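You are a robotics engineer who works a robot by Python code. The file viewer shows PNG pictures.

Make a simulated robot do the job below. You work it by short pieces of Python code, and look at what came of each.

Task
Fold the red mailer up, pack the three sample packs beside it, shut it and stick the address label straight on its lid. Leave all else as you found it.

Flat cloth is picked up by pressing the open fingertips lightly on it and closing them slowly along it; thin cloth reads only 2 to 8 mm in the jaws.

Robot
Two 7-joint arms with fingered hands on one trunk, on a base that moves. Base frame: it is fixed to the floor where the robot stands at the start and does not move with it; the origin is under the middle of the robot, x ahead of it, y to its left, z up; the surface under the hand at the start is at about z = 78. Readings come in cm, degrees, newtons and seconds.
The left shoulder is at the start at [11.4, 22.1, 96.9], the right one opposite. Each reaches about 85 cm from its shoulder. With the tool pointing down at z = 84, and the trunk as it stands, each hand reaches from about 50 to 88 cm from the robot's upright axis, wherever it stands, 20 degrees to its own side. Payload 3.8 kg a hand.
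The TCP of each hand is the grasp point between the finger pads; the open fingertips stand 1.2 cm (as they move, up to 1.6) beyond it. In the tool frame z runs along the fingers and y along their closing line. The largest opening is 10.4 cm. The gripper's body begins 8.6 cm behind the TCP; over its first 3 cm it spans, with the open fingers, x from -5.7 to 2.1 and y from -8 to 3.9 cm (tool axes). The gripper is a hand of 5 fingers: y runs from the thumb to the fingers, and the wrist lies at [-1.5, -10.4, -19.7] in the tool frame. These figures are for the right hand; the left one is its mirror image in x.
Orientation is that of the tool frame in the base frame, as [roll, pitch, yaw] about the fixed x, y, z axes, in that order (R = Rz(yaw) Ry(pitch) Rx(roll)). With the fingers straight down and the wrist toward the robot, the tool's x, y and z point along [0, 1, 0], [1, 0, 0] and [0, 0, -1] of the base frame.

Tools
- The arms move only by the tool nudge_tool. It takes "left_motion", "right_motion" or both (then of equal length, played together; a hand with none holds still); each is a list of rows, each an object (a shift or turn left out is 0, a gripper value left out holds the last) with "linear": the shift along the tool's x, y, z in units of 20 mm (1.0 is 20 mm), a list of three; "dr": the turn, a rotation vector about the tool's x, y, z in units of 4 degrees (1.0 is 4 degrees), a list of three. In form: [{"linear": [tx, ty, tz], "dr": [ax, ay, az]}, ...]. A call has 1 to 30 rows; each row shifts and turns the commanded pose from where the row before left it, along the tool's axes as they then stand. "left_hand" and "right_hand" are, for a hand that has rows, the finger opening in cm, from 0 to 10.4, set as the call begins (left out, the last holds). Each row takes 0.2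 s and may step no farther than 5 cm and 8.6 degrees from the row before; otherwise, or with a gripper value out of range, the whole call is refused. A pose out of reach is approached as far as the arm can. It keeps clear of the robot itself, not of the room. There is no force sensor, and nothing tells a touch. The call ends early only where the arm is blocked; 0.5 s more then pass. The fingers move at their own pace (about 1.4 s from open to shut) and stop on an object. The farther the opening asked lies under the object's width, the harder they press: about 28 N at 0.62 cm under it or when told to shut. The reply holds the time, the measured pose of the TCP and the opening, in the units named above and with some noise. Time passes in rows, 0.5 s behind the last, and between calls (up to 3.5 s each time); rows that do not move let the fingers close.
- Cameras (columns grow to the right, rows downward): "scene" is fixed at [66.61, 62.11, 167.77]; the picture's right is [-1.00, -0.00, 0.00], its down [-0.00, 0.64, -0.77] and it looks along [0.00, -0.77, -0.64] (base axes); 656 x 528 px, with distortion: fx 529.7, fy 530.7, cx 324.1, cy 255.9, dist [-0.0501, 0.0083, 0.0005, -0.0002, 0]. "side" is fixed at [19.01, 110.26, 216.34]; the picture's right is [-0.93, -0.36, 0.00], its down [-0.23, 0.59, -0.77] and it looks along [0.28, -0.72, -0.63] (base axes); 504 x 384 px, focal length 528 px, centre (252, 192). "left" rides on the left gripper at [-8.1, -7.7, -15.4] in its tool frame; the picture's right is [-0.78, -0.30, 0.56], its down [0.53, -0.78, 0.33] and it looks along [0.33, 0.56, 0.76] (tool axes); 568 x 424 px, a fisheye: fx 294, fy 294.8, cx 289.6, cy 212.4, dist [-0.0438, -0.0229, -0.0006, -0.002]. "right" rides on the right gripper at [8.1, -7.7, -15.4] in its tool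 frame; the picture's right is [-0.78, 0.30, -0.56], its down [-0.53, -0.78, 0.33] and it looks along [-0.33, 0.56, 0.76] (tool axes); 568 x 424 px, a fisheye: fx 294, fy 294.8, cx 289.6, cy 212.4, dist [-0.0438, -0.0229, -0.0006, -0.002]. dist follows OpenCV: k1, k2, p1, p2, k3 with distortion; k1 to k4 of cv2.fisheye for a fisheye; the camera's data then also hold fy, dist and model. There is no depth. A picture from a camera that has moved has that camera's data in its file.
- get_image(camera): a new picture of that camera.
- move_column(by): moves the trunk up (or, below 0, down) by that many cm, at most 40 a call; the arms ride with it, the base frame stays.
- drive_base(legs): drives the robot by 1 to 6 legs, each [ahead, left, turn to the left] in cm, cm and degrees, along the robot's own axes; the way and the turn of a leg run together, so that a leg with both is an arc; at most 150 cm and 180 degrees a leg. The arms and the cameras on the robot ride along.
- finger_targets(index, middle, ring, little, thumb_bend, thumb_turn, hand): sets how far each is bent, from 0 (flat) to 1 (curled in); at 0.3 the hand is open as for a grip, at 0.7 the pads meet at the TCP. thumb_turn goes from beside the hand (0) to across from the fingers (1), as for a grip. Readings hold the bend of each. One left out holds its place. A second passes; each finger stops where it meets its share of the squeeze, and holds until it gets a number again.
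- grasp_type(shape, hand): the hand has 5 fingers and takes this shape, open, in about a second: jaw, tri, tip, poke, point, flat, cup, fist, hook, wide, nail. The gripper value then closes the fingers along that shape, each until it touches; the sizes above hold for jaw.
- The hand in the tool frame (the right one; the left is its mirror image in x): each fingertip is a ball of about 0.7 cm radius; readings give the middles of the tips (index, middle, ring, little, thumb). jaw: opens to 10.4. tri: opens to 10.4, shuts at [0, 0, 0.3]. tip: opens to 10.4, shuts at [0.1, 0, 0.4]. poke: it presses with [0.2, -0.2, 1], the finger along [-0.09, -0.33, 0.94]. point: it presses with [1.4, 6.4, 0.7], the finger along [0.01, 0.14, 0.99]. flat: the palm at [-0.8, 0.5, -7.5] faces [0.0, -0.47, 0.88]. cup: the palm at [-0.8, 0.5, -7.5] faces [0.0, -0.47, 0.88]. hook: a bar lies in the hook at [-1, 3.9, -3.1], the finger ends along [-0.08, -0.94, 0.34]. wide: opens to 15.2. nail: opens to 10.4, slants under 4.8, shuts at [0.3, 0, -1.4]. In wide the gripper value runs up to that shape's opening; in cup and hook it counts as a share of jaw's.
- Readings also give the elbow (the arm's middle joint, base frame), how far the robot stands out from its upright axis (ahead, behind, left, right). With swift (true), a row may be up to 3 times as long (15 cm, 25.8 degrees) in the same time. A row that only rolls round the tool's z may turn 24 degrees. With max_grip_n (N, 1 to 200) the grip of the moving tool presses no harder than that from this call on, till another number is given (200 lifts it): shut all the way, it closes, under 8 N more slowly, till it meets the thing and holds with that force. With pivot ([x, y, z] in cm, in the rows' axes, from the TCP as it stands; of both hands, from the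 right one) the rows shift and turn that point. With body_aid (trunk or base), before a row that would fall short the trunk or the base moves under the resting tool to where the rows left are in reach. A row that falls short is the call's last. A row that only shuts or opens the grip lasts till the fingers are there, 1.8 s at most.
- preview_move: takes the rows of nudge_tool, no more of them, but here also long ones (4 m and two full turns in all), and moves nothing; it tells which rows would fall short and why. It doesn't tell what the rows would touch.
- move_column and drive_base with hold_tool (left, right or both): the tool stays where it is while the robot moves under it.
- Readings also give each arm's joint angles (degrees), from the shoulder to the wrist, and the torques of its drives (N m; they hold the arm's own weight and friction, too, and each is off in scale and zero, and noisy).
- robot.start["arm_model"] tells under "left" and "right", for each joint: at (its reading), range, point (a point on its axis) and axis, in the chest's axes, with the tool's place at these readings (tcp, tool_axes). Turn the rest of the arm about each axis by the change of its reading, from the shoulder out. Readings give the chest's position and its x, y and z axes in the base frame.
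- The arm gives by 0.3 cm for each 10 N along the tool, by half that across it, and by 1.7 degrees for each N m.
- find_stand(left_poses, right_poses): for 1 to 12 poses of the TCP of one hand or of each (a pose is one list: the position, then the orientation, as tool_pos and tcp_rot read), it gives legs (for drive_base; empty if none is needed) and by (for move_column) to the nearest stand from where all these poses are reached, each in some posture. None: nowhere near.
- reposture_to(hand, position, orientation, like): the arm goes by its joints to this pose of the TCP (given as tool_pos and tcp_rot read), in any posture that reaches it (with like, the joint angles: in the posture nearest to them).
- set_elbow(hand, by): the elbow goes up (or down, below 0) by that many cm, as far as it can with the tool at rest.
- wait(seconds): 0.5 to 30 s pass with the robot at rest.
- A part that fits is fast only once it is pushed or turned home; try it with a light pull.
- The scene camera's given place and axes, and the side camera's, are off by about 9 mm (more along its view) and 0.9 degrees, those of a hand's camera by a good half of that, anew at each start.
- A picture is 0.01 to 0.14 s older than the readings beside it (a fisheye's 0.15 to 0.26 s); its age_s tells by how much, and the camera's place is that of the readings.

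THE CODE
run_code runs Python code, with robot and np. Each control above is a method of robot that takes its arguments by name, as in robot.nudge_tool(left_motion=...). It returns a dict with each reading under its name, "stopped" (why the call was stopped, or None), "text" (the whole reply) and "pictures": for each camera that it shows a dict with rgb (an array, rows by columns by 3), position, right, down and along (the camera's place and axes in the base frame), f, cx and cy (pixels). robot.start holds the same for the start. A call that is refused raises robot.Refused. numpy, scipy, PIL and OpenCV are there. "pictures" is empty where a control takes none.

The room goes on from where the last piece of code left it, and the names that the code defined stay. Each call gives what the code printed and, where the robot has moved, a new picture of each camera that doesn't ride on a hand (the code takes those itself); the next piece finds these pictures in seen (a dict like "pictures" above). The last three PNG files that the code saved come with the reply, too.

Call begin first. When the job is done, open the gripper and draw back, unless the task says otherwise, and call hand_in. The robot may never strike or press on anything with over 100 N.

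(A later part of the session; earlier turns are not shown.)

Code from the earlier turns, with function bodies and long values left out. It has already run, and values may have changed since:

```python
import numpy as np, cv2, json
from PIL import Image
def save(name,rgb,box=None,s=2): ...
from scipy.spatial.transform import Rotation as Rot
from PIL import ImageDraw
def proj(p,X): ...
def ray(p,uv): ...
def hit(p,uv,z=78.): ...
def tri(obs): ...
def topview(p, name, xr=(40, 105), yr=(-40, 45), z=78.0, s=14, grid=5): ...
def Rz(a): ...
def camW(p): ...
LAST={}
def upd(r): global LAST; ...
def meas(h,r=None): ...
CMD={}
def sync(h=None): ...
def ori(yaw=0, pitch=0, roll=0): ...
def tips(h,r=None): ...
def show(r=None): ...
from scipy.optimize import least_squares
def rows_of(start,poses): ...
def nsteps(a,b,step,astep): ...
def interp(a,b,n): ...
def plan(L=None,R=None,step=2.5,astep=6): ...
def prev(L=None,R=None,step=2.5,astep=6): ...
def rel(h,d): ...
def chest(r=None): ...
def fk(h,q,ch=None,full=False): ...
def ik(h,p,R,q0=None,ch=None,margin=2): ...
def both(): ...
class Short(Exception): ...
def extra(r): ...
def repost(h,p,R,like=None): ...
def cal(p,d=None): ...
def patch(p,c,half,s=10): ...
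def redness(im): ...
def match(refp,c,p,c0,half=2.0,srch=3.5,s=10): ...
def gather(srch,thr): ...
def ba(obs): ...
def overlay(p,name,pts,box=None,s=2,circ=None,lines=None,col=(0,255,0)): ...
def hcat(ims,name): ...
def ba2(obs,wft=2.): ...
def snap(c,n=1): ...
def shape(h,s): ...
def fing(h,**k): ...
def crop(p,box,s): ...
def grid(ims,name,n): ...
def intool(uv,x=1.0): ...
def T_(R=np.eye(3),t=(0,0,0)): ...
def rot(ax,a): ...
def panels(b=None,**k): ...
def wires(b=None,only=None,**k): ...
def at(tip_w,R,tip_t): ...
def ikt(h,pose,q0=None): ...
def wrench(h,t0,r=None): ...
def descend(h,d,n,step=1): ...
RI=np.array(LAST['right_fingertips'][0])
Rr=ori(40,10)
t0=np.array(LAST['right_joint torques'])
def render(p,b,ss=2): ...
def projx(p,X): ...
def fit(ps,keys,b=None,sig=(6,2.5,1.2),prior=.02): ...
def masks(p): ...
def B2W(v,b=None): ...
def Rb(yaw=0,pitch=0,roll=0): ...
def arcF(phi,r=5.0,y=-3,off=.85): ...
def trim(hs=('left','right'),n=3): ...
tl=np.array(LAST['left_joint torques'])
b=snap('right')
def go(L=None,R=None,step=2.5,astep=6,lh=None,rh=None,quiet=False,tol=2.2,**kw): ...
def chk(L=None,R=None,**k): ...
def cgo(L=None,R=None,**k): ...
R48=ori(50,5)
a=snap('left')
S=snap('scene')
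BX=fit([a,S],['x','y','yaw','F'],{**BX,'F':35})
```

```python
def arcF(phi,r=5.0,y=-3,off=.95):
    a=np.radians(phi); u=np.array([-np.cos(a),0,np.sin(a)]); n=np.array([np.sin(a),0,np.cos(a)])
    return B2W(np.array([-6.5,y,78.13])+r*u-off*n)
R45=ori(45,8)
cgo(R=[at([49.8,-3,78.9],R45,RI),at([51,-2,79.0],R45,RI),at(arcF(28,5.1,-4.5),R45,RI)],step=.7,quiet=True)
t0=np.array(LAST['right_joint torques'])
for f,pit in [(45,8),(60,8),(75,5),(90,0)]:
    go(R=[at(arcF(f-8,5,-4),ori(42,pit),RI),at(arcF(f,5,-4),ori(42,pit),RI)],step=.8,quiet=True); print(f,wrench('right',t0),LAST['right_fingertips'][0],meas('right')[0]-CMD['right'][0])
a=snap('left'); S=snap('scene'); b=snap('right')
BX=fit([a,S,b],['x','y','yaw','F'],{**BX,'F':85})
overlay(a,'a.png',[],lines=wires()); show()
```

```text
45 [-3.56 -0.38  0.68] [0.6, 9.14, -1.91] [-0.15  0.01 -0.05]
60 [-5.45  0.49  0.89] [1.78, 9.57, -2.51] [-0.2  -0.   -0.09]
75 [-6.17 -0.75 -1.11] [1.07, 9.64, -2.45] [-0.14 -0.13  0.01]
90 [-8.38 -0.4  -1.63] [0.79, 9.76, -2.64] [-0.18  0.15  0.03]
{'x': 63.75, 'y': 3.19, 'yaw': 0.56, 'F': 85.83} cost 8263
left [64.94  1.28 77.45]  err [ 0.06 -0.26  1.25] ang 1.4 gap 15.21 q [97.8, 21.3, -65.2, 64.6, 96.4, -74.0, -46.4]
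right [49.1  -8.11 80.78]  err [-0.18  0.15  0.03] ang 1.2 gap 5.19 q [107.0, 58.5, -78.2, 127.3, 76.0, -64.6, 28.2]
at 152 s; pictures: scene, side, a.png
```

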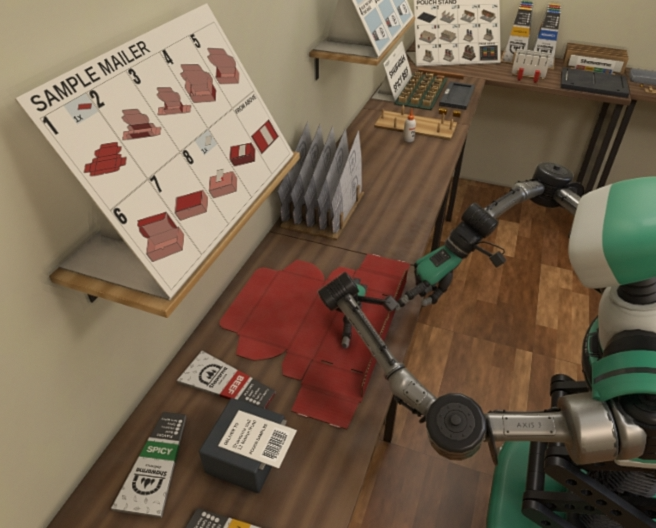

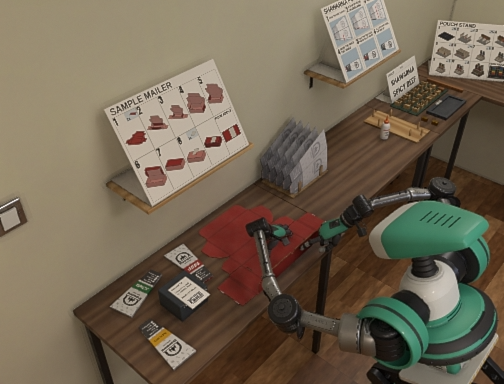

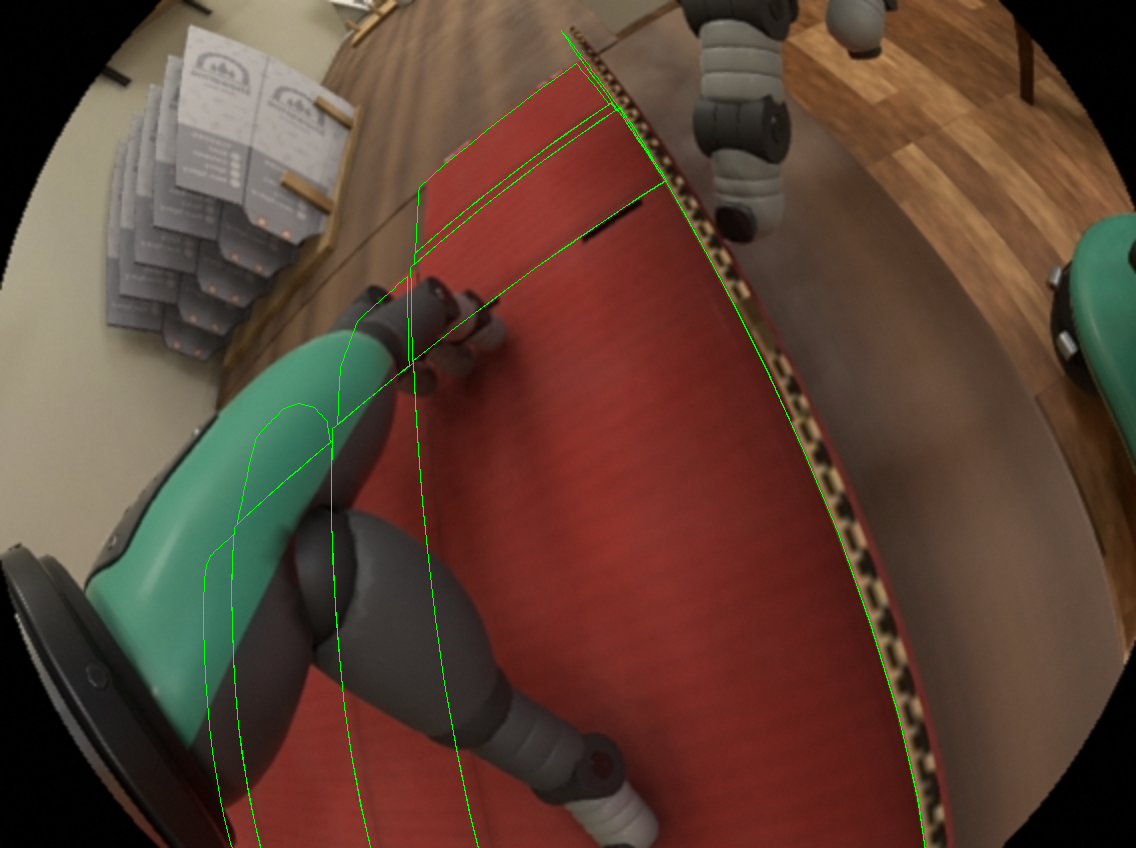

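```python
BX.update(x=63.06,y=3.18,yaw=.58)
LOG=[]
def upd(r):
    global LAST
    LAST=r; LOG.append({k:v for k,v in r.items() if k not in('pictures','text')})
    if r.get('stopped'): print('STOPPED:',r['stopped'])
    return r
def Fpose(f): return at(arcF(f,5,-4),ori(42,min(0,(90-f)*.4)),RI)
cgo(R=[Fpose(f) for f in (98,107,116,125)],step=.8)
a=snap('left'); S=snap('scene'); b=snap('right')
B1=fit([a,S,b],['F'],{**BX,'F':120}); print(LAST['right_fingertips'][0])
overlay(a,'a.png',[],lines=wires(B1))
go(R=[Fpose(f) for f in (110,95,80,65,55)],step=1.5)
a=snap('left'); S=snap('scene'); b=snap('right')
BX=fit([a,S,b],['F'],{**BX,'F':75})
overlay(a,'b.png',[],lines=wires());overlay(b,'c.png',[],lines=wires())
```

```text
left [64.93  1.26 77.44]  err [ 0.05 -0.28  1.24] ang 1.5 gap 15.22 q [97.7, 21.3, -65.1, 64.6, 96.4, -74.0, -46.5]
right [52.01 -8.45 83.02]  err [-0.09 -0.05  0.22] ang 1.0 gap 4.53 q [112.3, 46.0, -77.9, 110.2, 86.0, -79.5, 22.4]
{'F': 118.86} cost 11243
[1.83, 9.02, -1.82]
left [64.96  1.27 77.45]  err [ 0.08 -0.27  1.25] ang 1.5 gap 15.21 q [97.8, 21.3, -65.1, 64.6, 96.4, -74.0, -46.4]
right [46.47 -8.24 79.37]  err [-0.11  0.03  0.07] ang 0.4 gap 5.05 q [103.8, 61.5, -77.6, 133.5, 71.6, -64.5, 33.4]
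{'F': 80.37} cost 6809
at 156 s; pictures: scene, side, a.png, b.png, c.png
```

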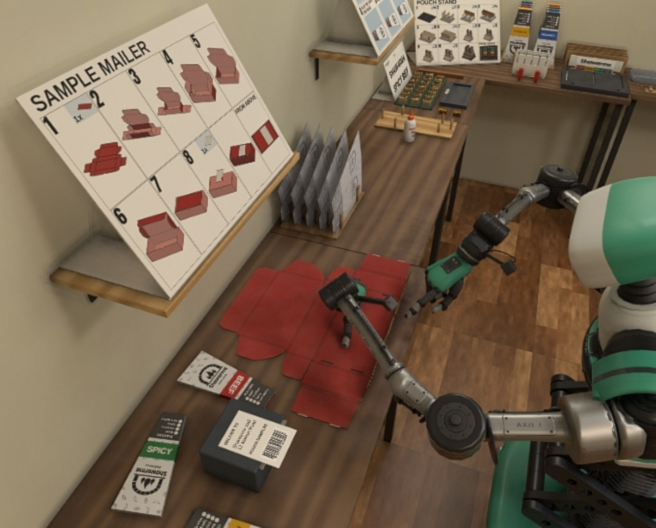

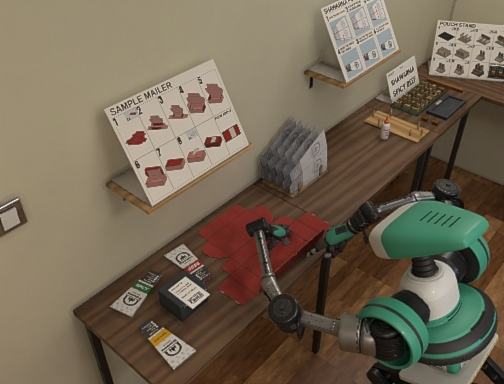

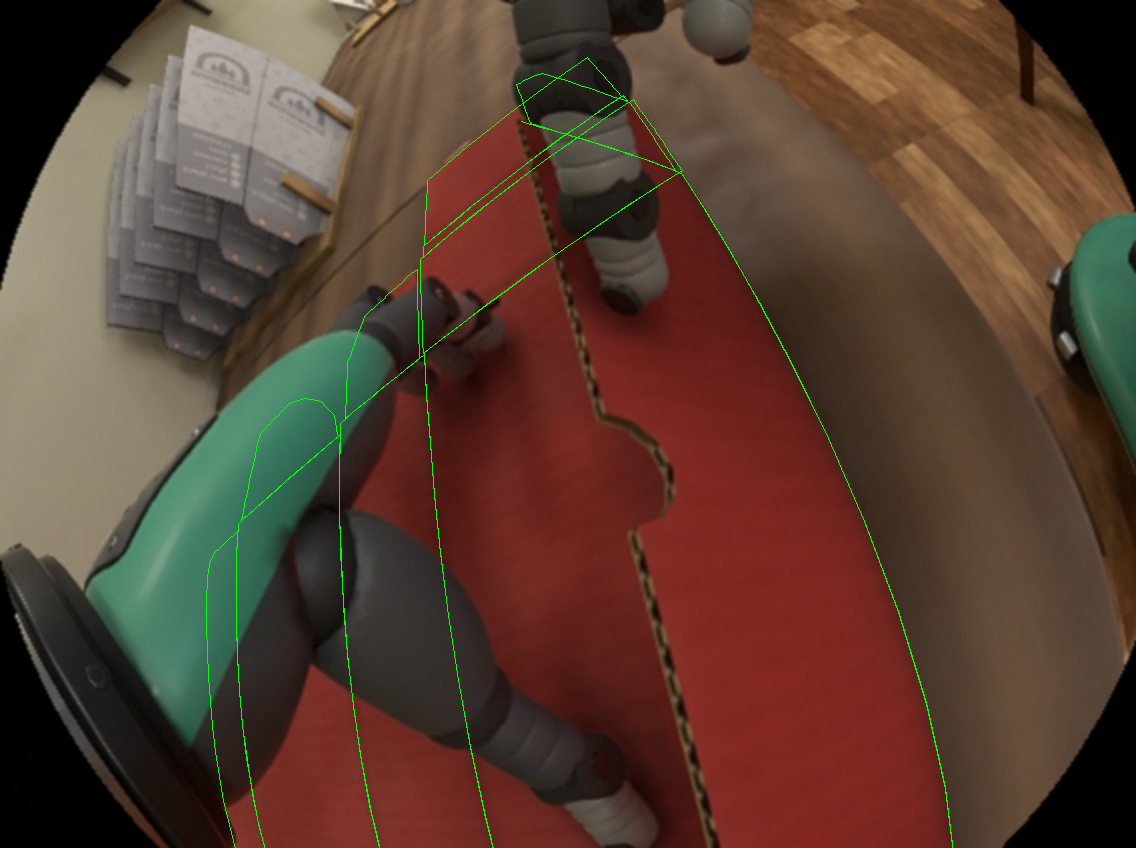

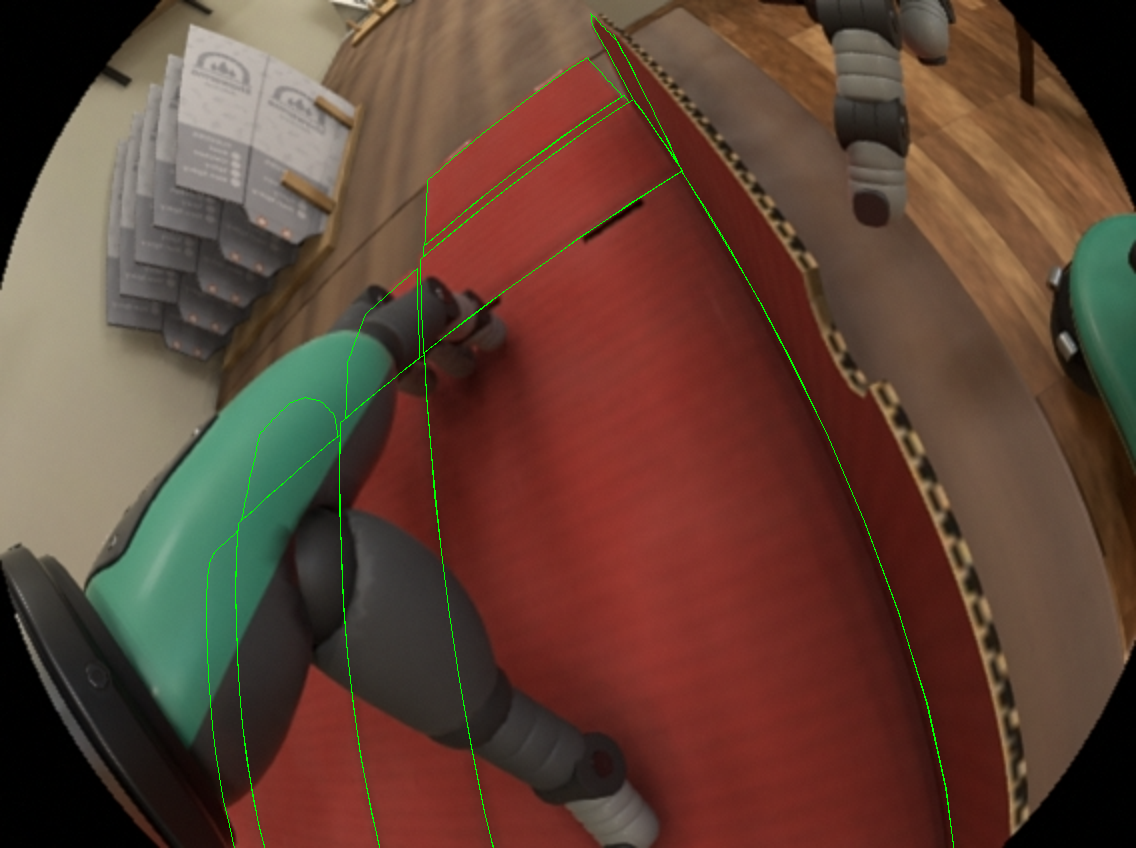

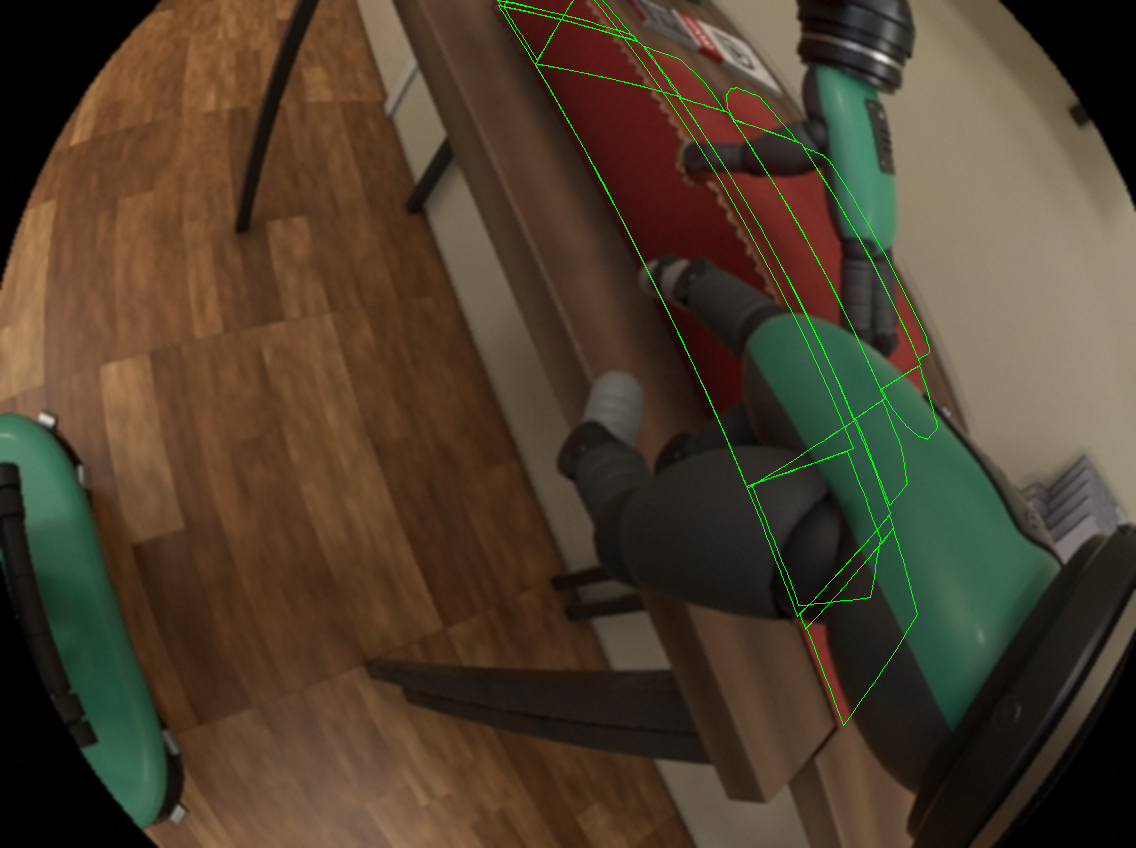

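```python
def overlay(p,name,pts=(),box=None,s=2,circ=None,lines=None,col=(0,255,0)):
    im=Image.fromarray(np.asarray(p['rgb']).astype(np.uint8))
    box=box or (0,0,im.width,im.height)
    im=im.crop(box); im=im.resize((int(im.width*s),int(im.height*s)),Image.BICUBIC); D_=ImageDraw.Draw(im)
    tr=lambda uv:((uv[0]+.5-box[0])*s,(uv[1]+.5-box[1])*s)
    for X in pts:
        u,v=tr(proj(p,X)); r=3
        if circ: r=circ*p['f']/np.linalg.norm(X-p['position'])*s
        D_.ellipse([u-r,v-r,u+r,v+r],outline=(0,255,255))
    for ln in (lines or []):
        ln=np.asarray(ln,float)
        for a,b in zip(ln[:-1],ln[1:]):
            uv=proj(p,a+(b-a)*np.linspace(0,1,20)[:,None])
            for c,d in zip(uv[:-1],uv[1:]):
                if max(np.abs(c).max(),np.abs(d).max())<2000: D_.line([tr(c),tr(d)],fill=col)
    if name: im.save(name)
    return im
def ptfit(obs,keys,b=None,s=2):
    # obs: (picture, pixel in an s-times picture, panel, edge index or ('v',vertex index))
    b=dict(b or BX)
    def f(x):
        Pn=panels({**b,**dict(zip(keys,x))}); res=[]
        for p,uv,n,e in obs:
            uv=np.array(uv)/s-.5
            if isinstance(e,tuple): res+=list(proj(p,Pn[n][e[1]])-uv)
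            else:
                A,Bv=Pn[n][e],Pn[n][e+1]; w=ray(p,uv); nn=np.cross(A-p['position'],Bv-p['position']); res.append(p['f']*w@nn/np.linalg.norm(nn))
        return np.r_[res,(x-np.array([b[k] for k in keys]))*.01]
    r=least_squares(f,[b[k] for k in keys]); b.update(dict(zip(keys,[round(float(v),2) for v in r.x]))); print({k:b[k] for k in keys},np.round(r.fun[:-len(keys)],1)); return b
ptfit([(a,(930,470),'F',1),(a,(1015,780),'F',1)],['F'])
cgo(R=[Fpose(f) for f in (75,90,105,118,128,137)],step=1.2)
a=snap('left'); overlay(a,'a.png',[],lines=wires(F=130))
go(R=[Fpose(f) for f in (120,105,90,75,62)],step=1.5)
upd(robot.wait(seconds=3))
a=snap('left'); overlay(a,'b.png',[],lines=wires(F=88))
```

```text
{'F': 78.24} [ 2.4 -2.5]
left [64.91  1.28 77.44]  err [ 0.03 -0.26  1.24] ang 1.3 gap 15.22 q [97.8, 21.2, -65.2, 64.5, 96.3, -74.0, -46.5]
right [52.67 -8.4  83.37]  err [-0.38 -0.03  0.28] ang 1.0 gap 4.95 q [113.4, 41.6, -78.4, 104.1, 88.0, -84.1, 20.3]
left [64.94  1.25 77.45]  err [ 0.06 -0.29  1.25] ang 1.5 gap 15.22 q [97.6, 21.2, -65.3, 64.3, 96.4, -73.9, -46.7]
right [47.03 -8.38 79.78]  err [-0.01 -0.12  0.06] ang 0.2 gap 5.1 q [104.7, 61.0, -78.2, 132.0, 72.7, -64.3, 32.1]
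at 163 s; pictures: scene, side, a.png, b.png
```

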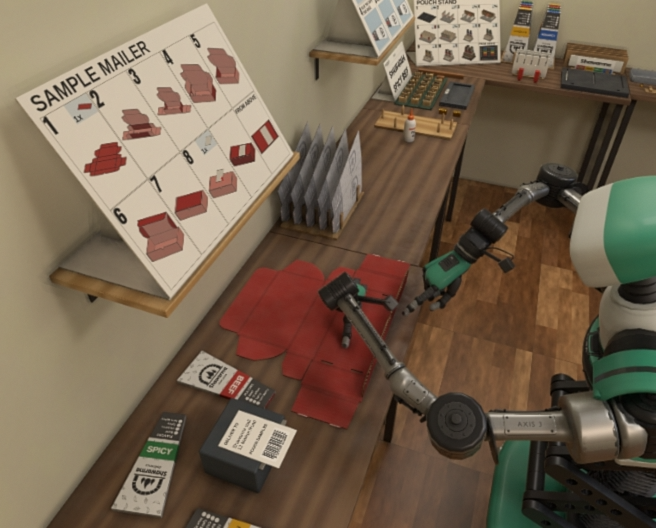

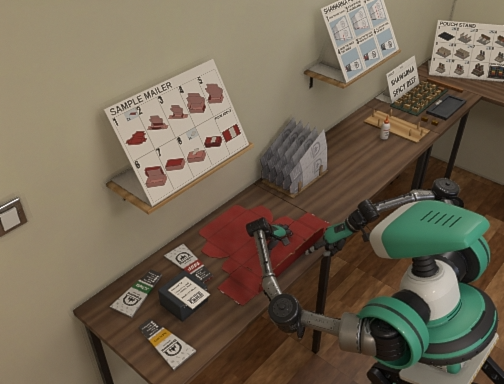

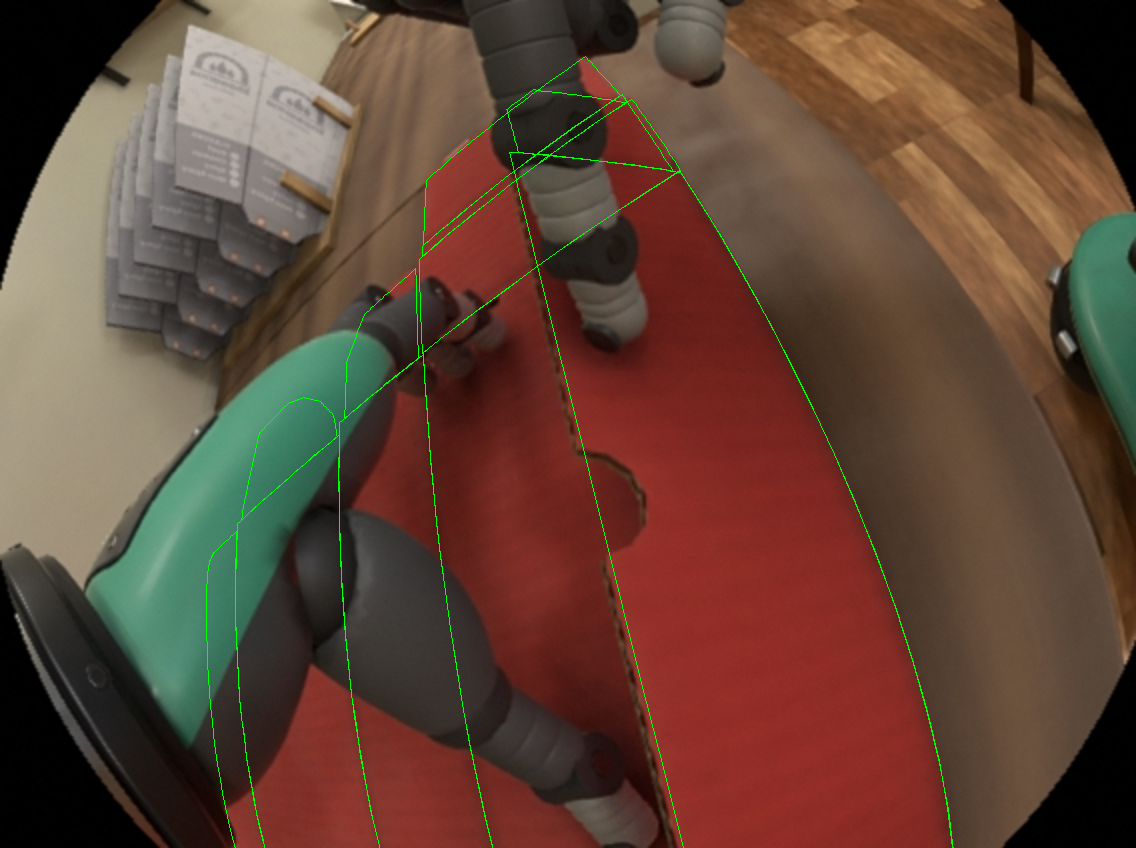

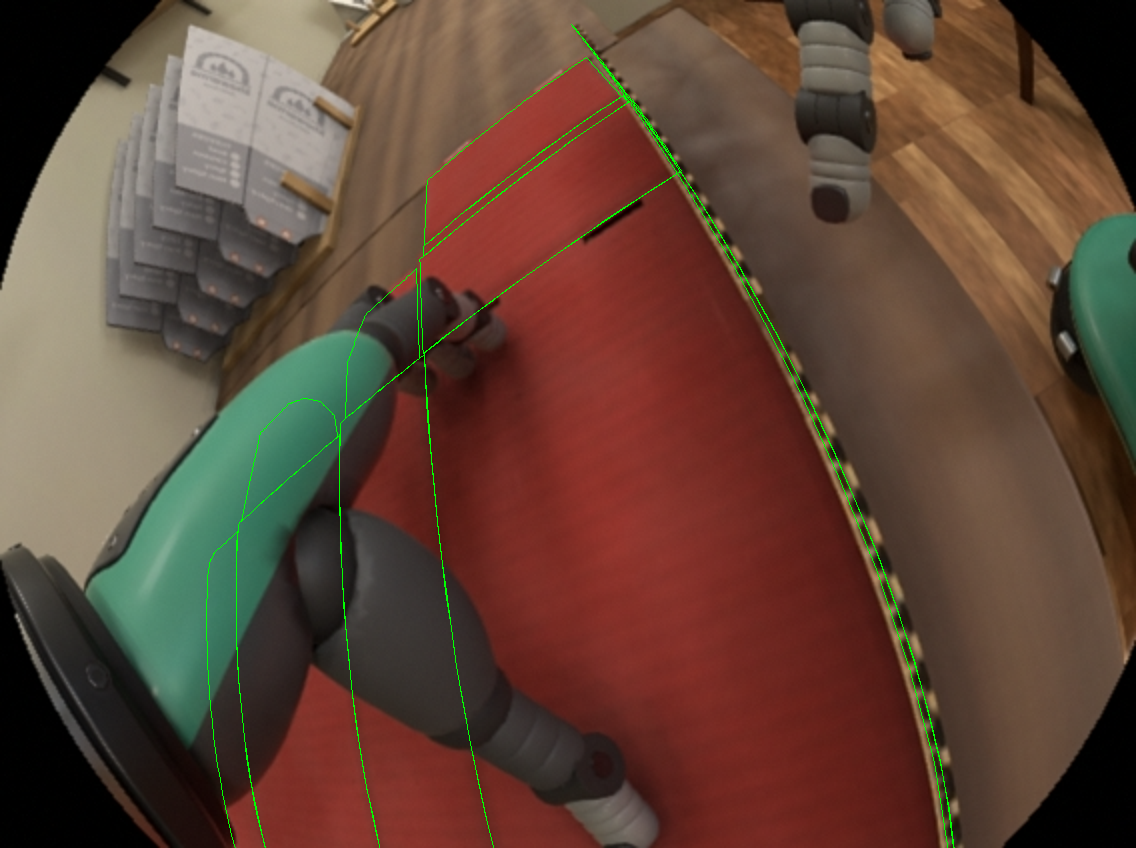

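```python
BX['F']=88
cgo(R=[at([52,-8,92],ori(50,0),RI),at([62,-22,92],ori(60,0),RI)])
cgo(L=([64.9,3,78.1],ori(-88)),step=1,quiet=True)
cgo(L=([58.6,3,78.1],ori(-88)),step=1.2,quiet=True)
cgo(L=([53,3,78.1],ori(-88)),step=.6)
a=snap('left'); S=snap('scene'); b=snap('right')
BX=fit([S,b],['x','y','yaw'],{**BX,'x':58})
overlay(a,'a.png',[],lines=wires()); overlay(b,'b.png',[],lines=wires())
```

```text
left [64.95  1.27 77.42]  err [ 0.07 -0.27  1.22] ang 1.3 gap 15.22 q [97.6, 21.1, -65.4, 64.2, 96.3, -74.0, -46.6]
right [ 58.12 -31.09  89.63]  err [-0.09 -0.13  0.01] ang 0.4 gap 5.12 q [108.2, 66.7, -65.5, 86.0, 111.1, -82.3, -38.6]
left [53.03  2.99 78.11]  err [ 0.03 -0.01  0.01] ang 0.1 gap 15.21 q [92.8, 38.9, -65.4, 99.5, 96.8, -72.7, -32.6]
right [ 58.4  -31.08  89.44]  err [ 0.2  -0.12 -0.18] ang 0.3 gap 5.12 q [108.4, 66.7, -65.4, 86.0, 110.9, -82.4, -38.4]
{'x': 58.81, 'y': 3.43, 'yaw': 0.19} cost 3243
at 172 s; pictures: scene, side, a.png, b.png
```

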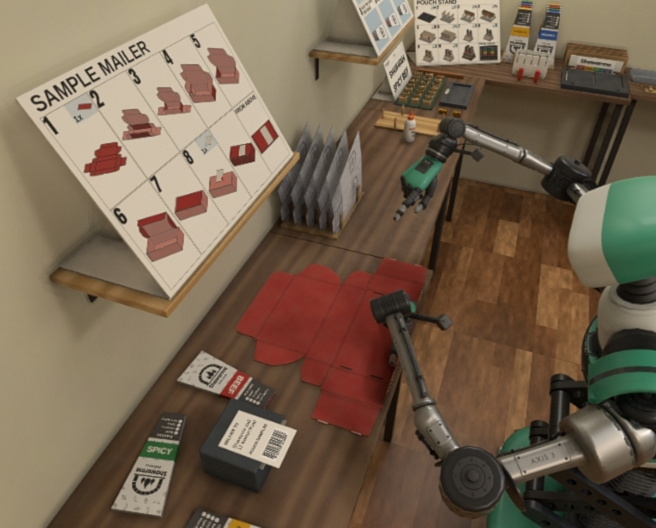

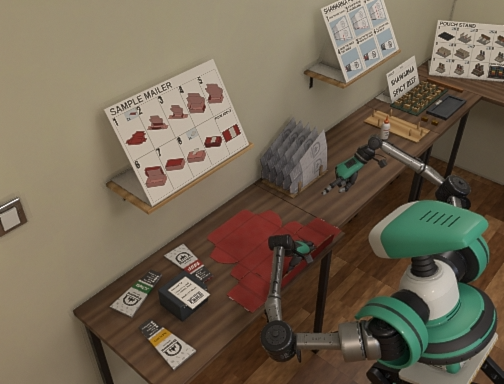

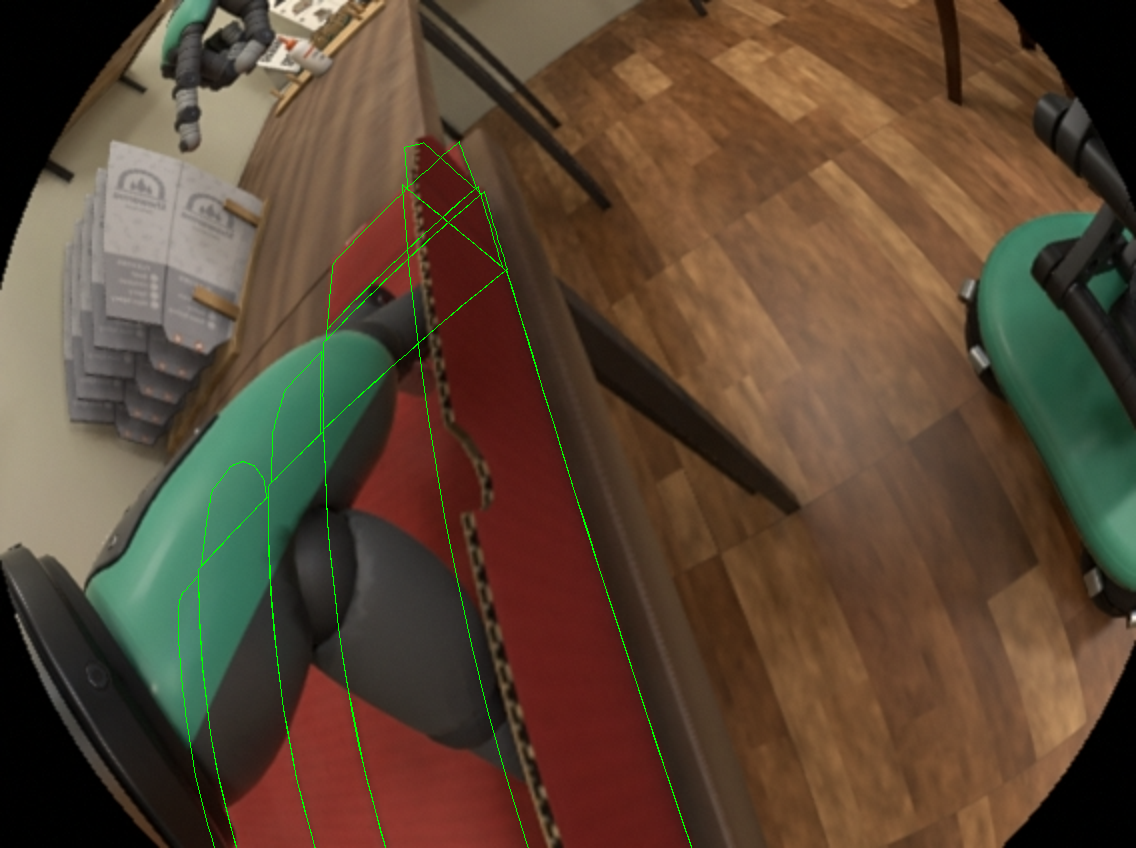

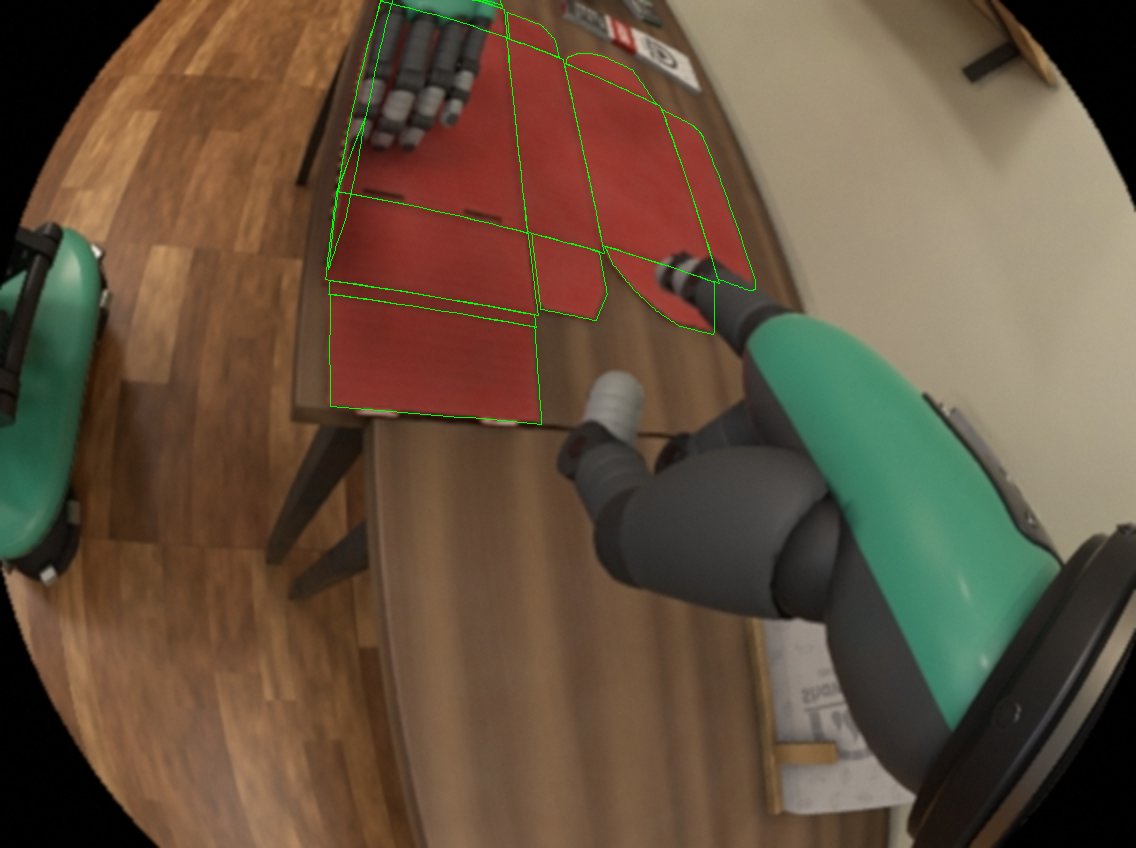

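```python
cgo(L=[([55.5,3,78.6],ori(-88)),([56,6,90],ori(-88))],step=1.5,quiet=True)
fing('left',index=.45,middle=.45,ring=.45,little=.45,thumb_bend=.3,thumb_turn=0); upd(robot.wait(seconds=1))
print(LAST['left_fingertips'])
LM_=np.array(LAST['left_fingertips'][1])
for yaw in (0,-10,-20):
    for pit in (0,10):
        ikt('left',at([48.3,4,79.2],ori(yaw,pit),LM_))
b=snap('right'); S=snap('scene')
overlay(b,'b.png',[],lines=wires())
ptfit([(b,(0,0),'F',1)],['F']) if False else None
overlay(S,'a.png',[],(200,230,470,450),4,lines=wires())
```

```text
[[-0.63, 3.87, 0.38], [1.1, 3.92, 0.44], [2.74, 4.02, 0.01], [4.18, 4.04, -1.24], [-9.8, -4.22, -5.21]]
left [44.4  2.9 79.6] err 0.00 [  85.   31.  -63.  134.   41. -113.   80.]
left [44.4  2.9 79. ] err 0.00 [  80.   31.  -67.  140.   25. -113.   79.]
left [44.2  3.6 79.6] err 0.00 [  84.   36.  -62.  137.   44. -105.   71.]
left [44.2  3.6 79. ] err 0.43 [  74.   36.  -60.  142.   27. -105.   67.]
left [44.2  4.3 79.6] err 0.00 [ 83.  42. -60. 138.  49. -96.  61.]
left [44.2  4.3 79. ] err 1.00 [ 72.  41. -55. 142.  35. -95.  57.]
at 177 s; pictures: scene, side, b.png, a.png
```

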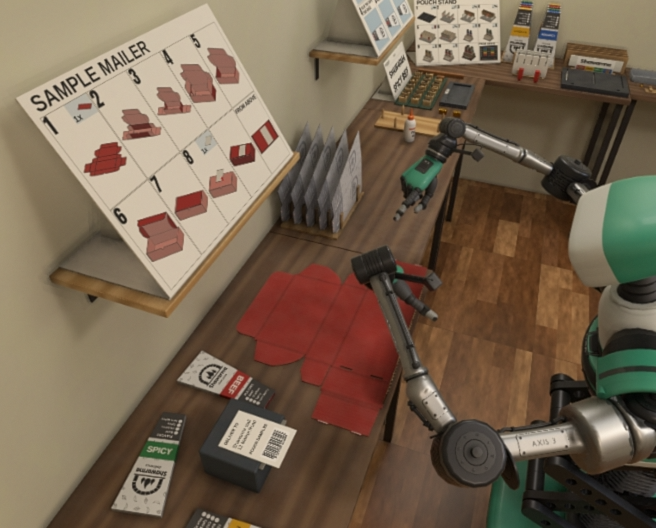

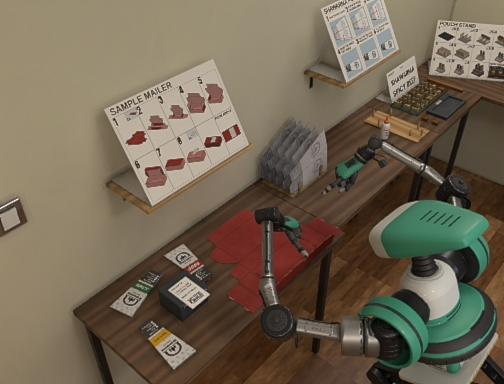

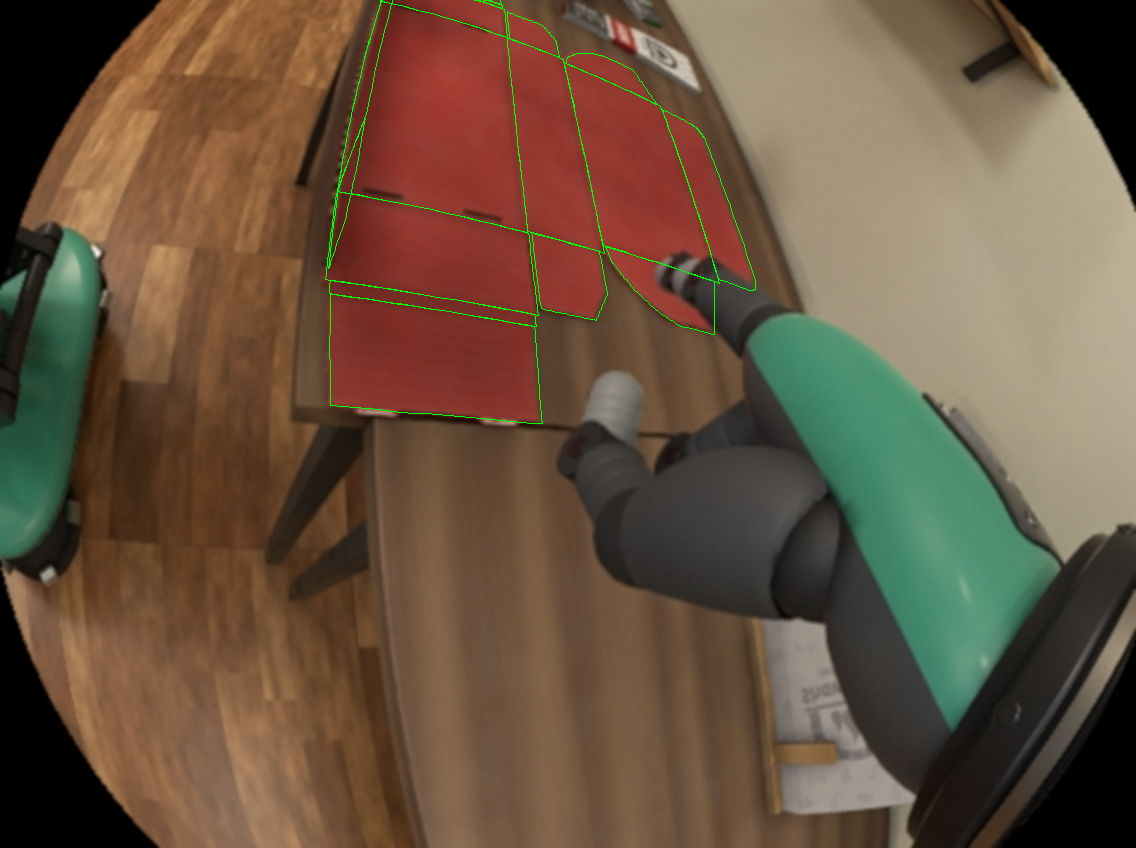

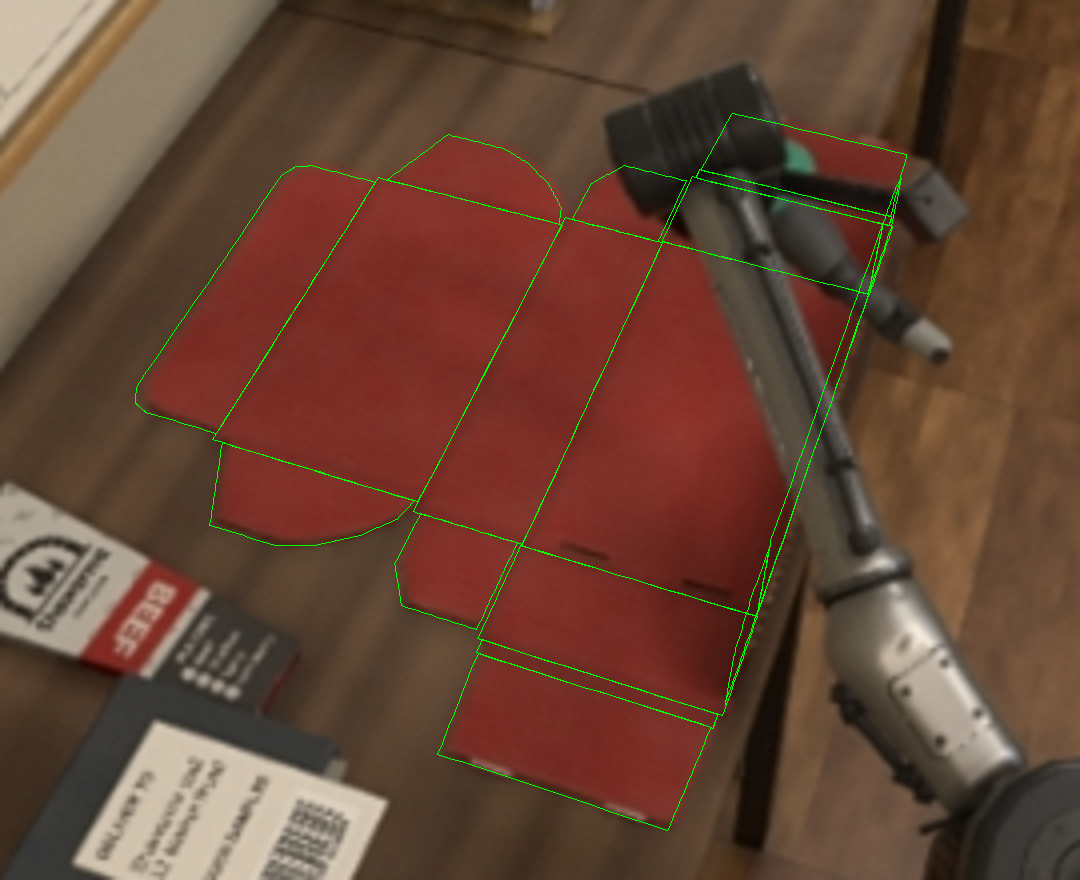

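```python
BX['F']=82
fing('left',thumb_bend=0,thumb_turn=0); upd(robot.wait(seconds=.5)); print(LAST['left_fingertips'])
RL=ori(-6,0)
cgo(L=[at([56,4.5,90],RL,LM_),at([55.5,4.5,79.5],RL,LM_)],quiet=True)
cgo(L=at([48.3,4.5,79.45],RL,LM_),step=.6); print(tips('left'))
a=snap('left'); S=snap('scene'); b=snap('right')
BX=fit([S,b],['x','y','yaw'],{**BX,'x':54})
overlay(a,'a.png',[],lines=wires()); overlay(b,'b.png',[],lines=wires())
```

```text
[[-0.63, 3.87, 0.38], [1.1, 3.92, 0.44], [2.74, 4.02, 0.01], [4.3, 4.12, -1.28], [-10.69, -4.7, -9.0]]
left [44.41  3.76 79.92]  err [ 0.12 -0.06  0.03] ang 0.4 gap 14.49 q [105.9, 40.7, -79.6, 136.4, 54.8, -96.0, 85.0]
right [ 58.41 -31.07  89.41]  err [ 0.21 -0.12 -0.21] ang 0.3 gap 5.12 q [108.3, 66.7, -65.5, 86.0, 110.9, -82.4, -38.5]
[[47.94  2.57 79.44]
 [48.41  4.46 79.46]
 [48.68  6.09 79.89]
 [48.94  7.63 81.18]
 [38.7  -6.4  88.95]]
{'x': 54.08, 'y': 3.27, 'yaw': 0.05} cost 2519
at 186 s; pictures: scene, side, a.png, b.png
```

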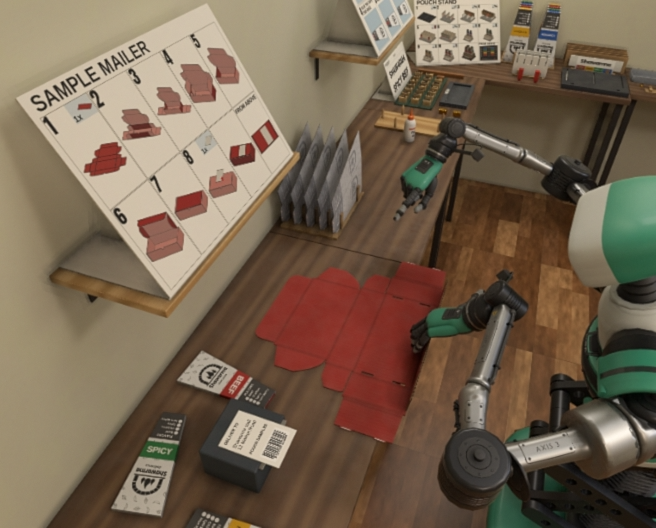

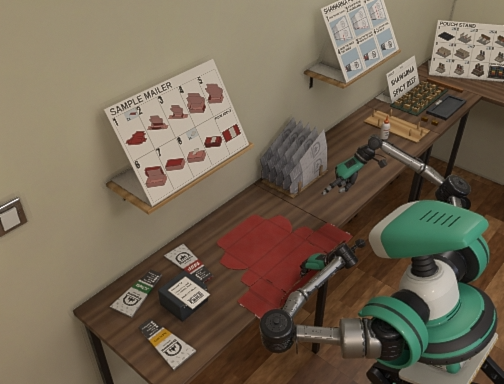

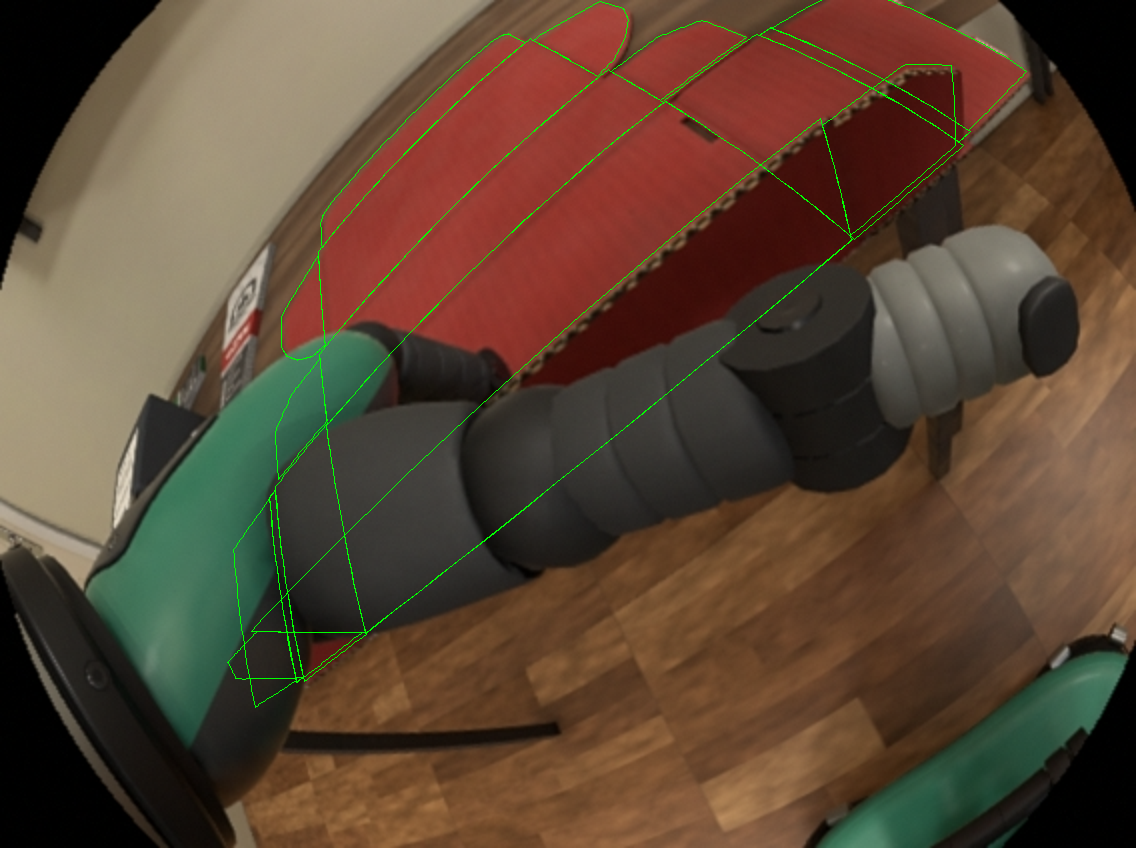

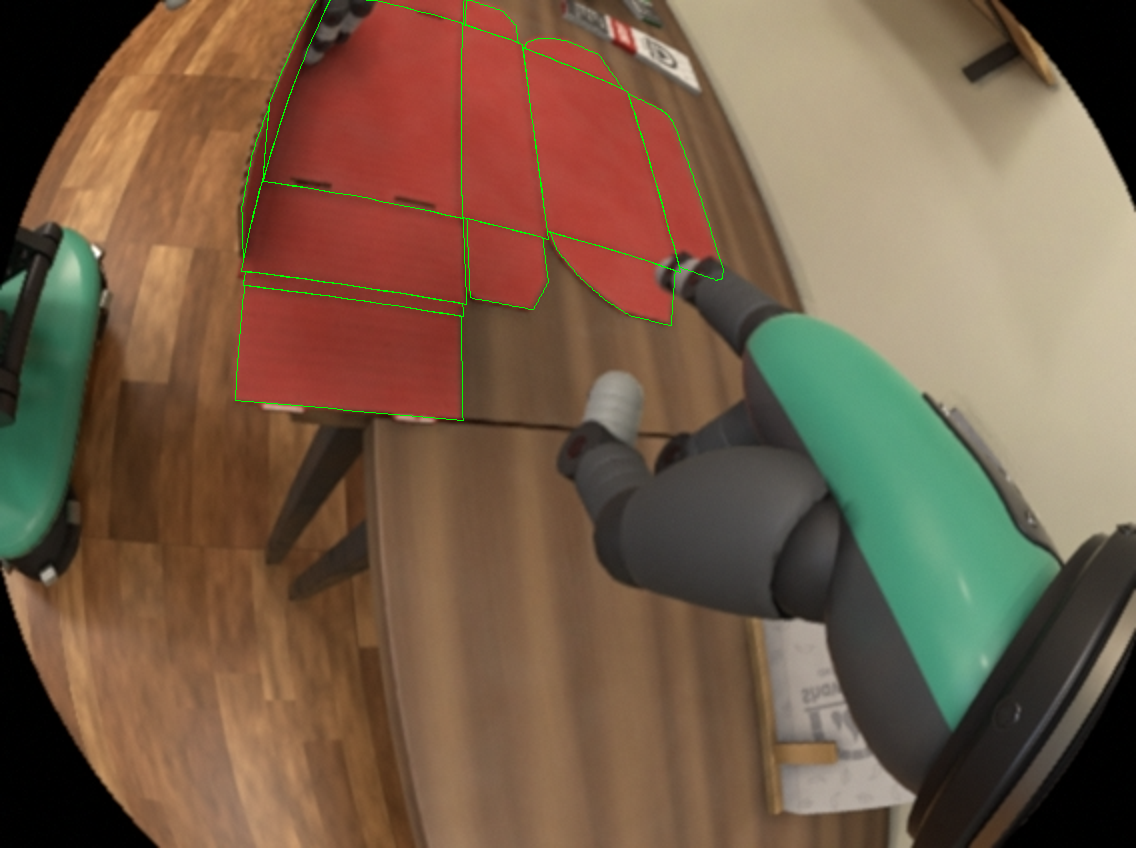

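```python
go(L=[at([48.6,4.5,79.2],RL,LM_),at([48.6,4.5,78.8],RL,LM_),at([48.55,4.5,78.4],RL,LM_)],step=.2); print(tips('left'))
a=snap('left'); S=snap('scene'); b=snap('right')
B1=fit([S,b],['x','y','z','pitch','B'],{**BX,'pitch':-8,'z':78.6})
overlay(S,'a.png',[],(200,230,470,450),4,lines=wires(B1)); overlay(b,'b.png',[],lines=wires(B1))
print(panels(B1)['wR'],panels(B1)['tuck'])
```

```text
left [44.53  3.62 79.01]  err [-0.   -0.2   0.17] ang 0.3 gap 14.74 q [104.9, 40.8, -80.7, 136.5, 52.7, -95.3, 85.2]
right [ 58.37 -31.09  89.43]  err [ 0.17 -0.13 -0.19] ang 0.3 gap 5.12 q [108.3, 66.7, -65.5, 86.0, 110.9, -82.4, -38.5]
[[48.52  2.68 78.73]
 [48.51  4.32 78.64]
 [48.81  5.93 79.03]
 [49.07  7.47 80.32]
 [38.71 -6.55 87.97]]
{'x': 53.65, 'y': 3.34, 'z': 78.78, 'pitch': -8.61, 'B': 1.36} cost 2343
[[ 66.54  -8.45  80.89]
 [ 66.93  -9.95  80.96]
 [ 68.41 -11.75  81.22]
 [ 70.28 -13.15  81.55]
 [ 72.26 -13.94  81.89]
 [ 76.1  -13.94  82.57]
 [ 78.06  -8.44  82.91]
 [ 66.54  -8.45  80.89]] [[78.65 -7.94 83.02]
 [83.08 -7.93 83.8 ]
 [83.97 -7.53 83.95]
 [84.46 -6.43 84.04]
 [84.44 13.17 84.04]
 [83.95 14.27 83.95]
 [83.06 14.67 83.8 ]
 [78.63 14.66 83.02]
 [78.65 -7.94 83.02]]
at 188 s; pictures: scene, side, a.png, b.png
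```

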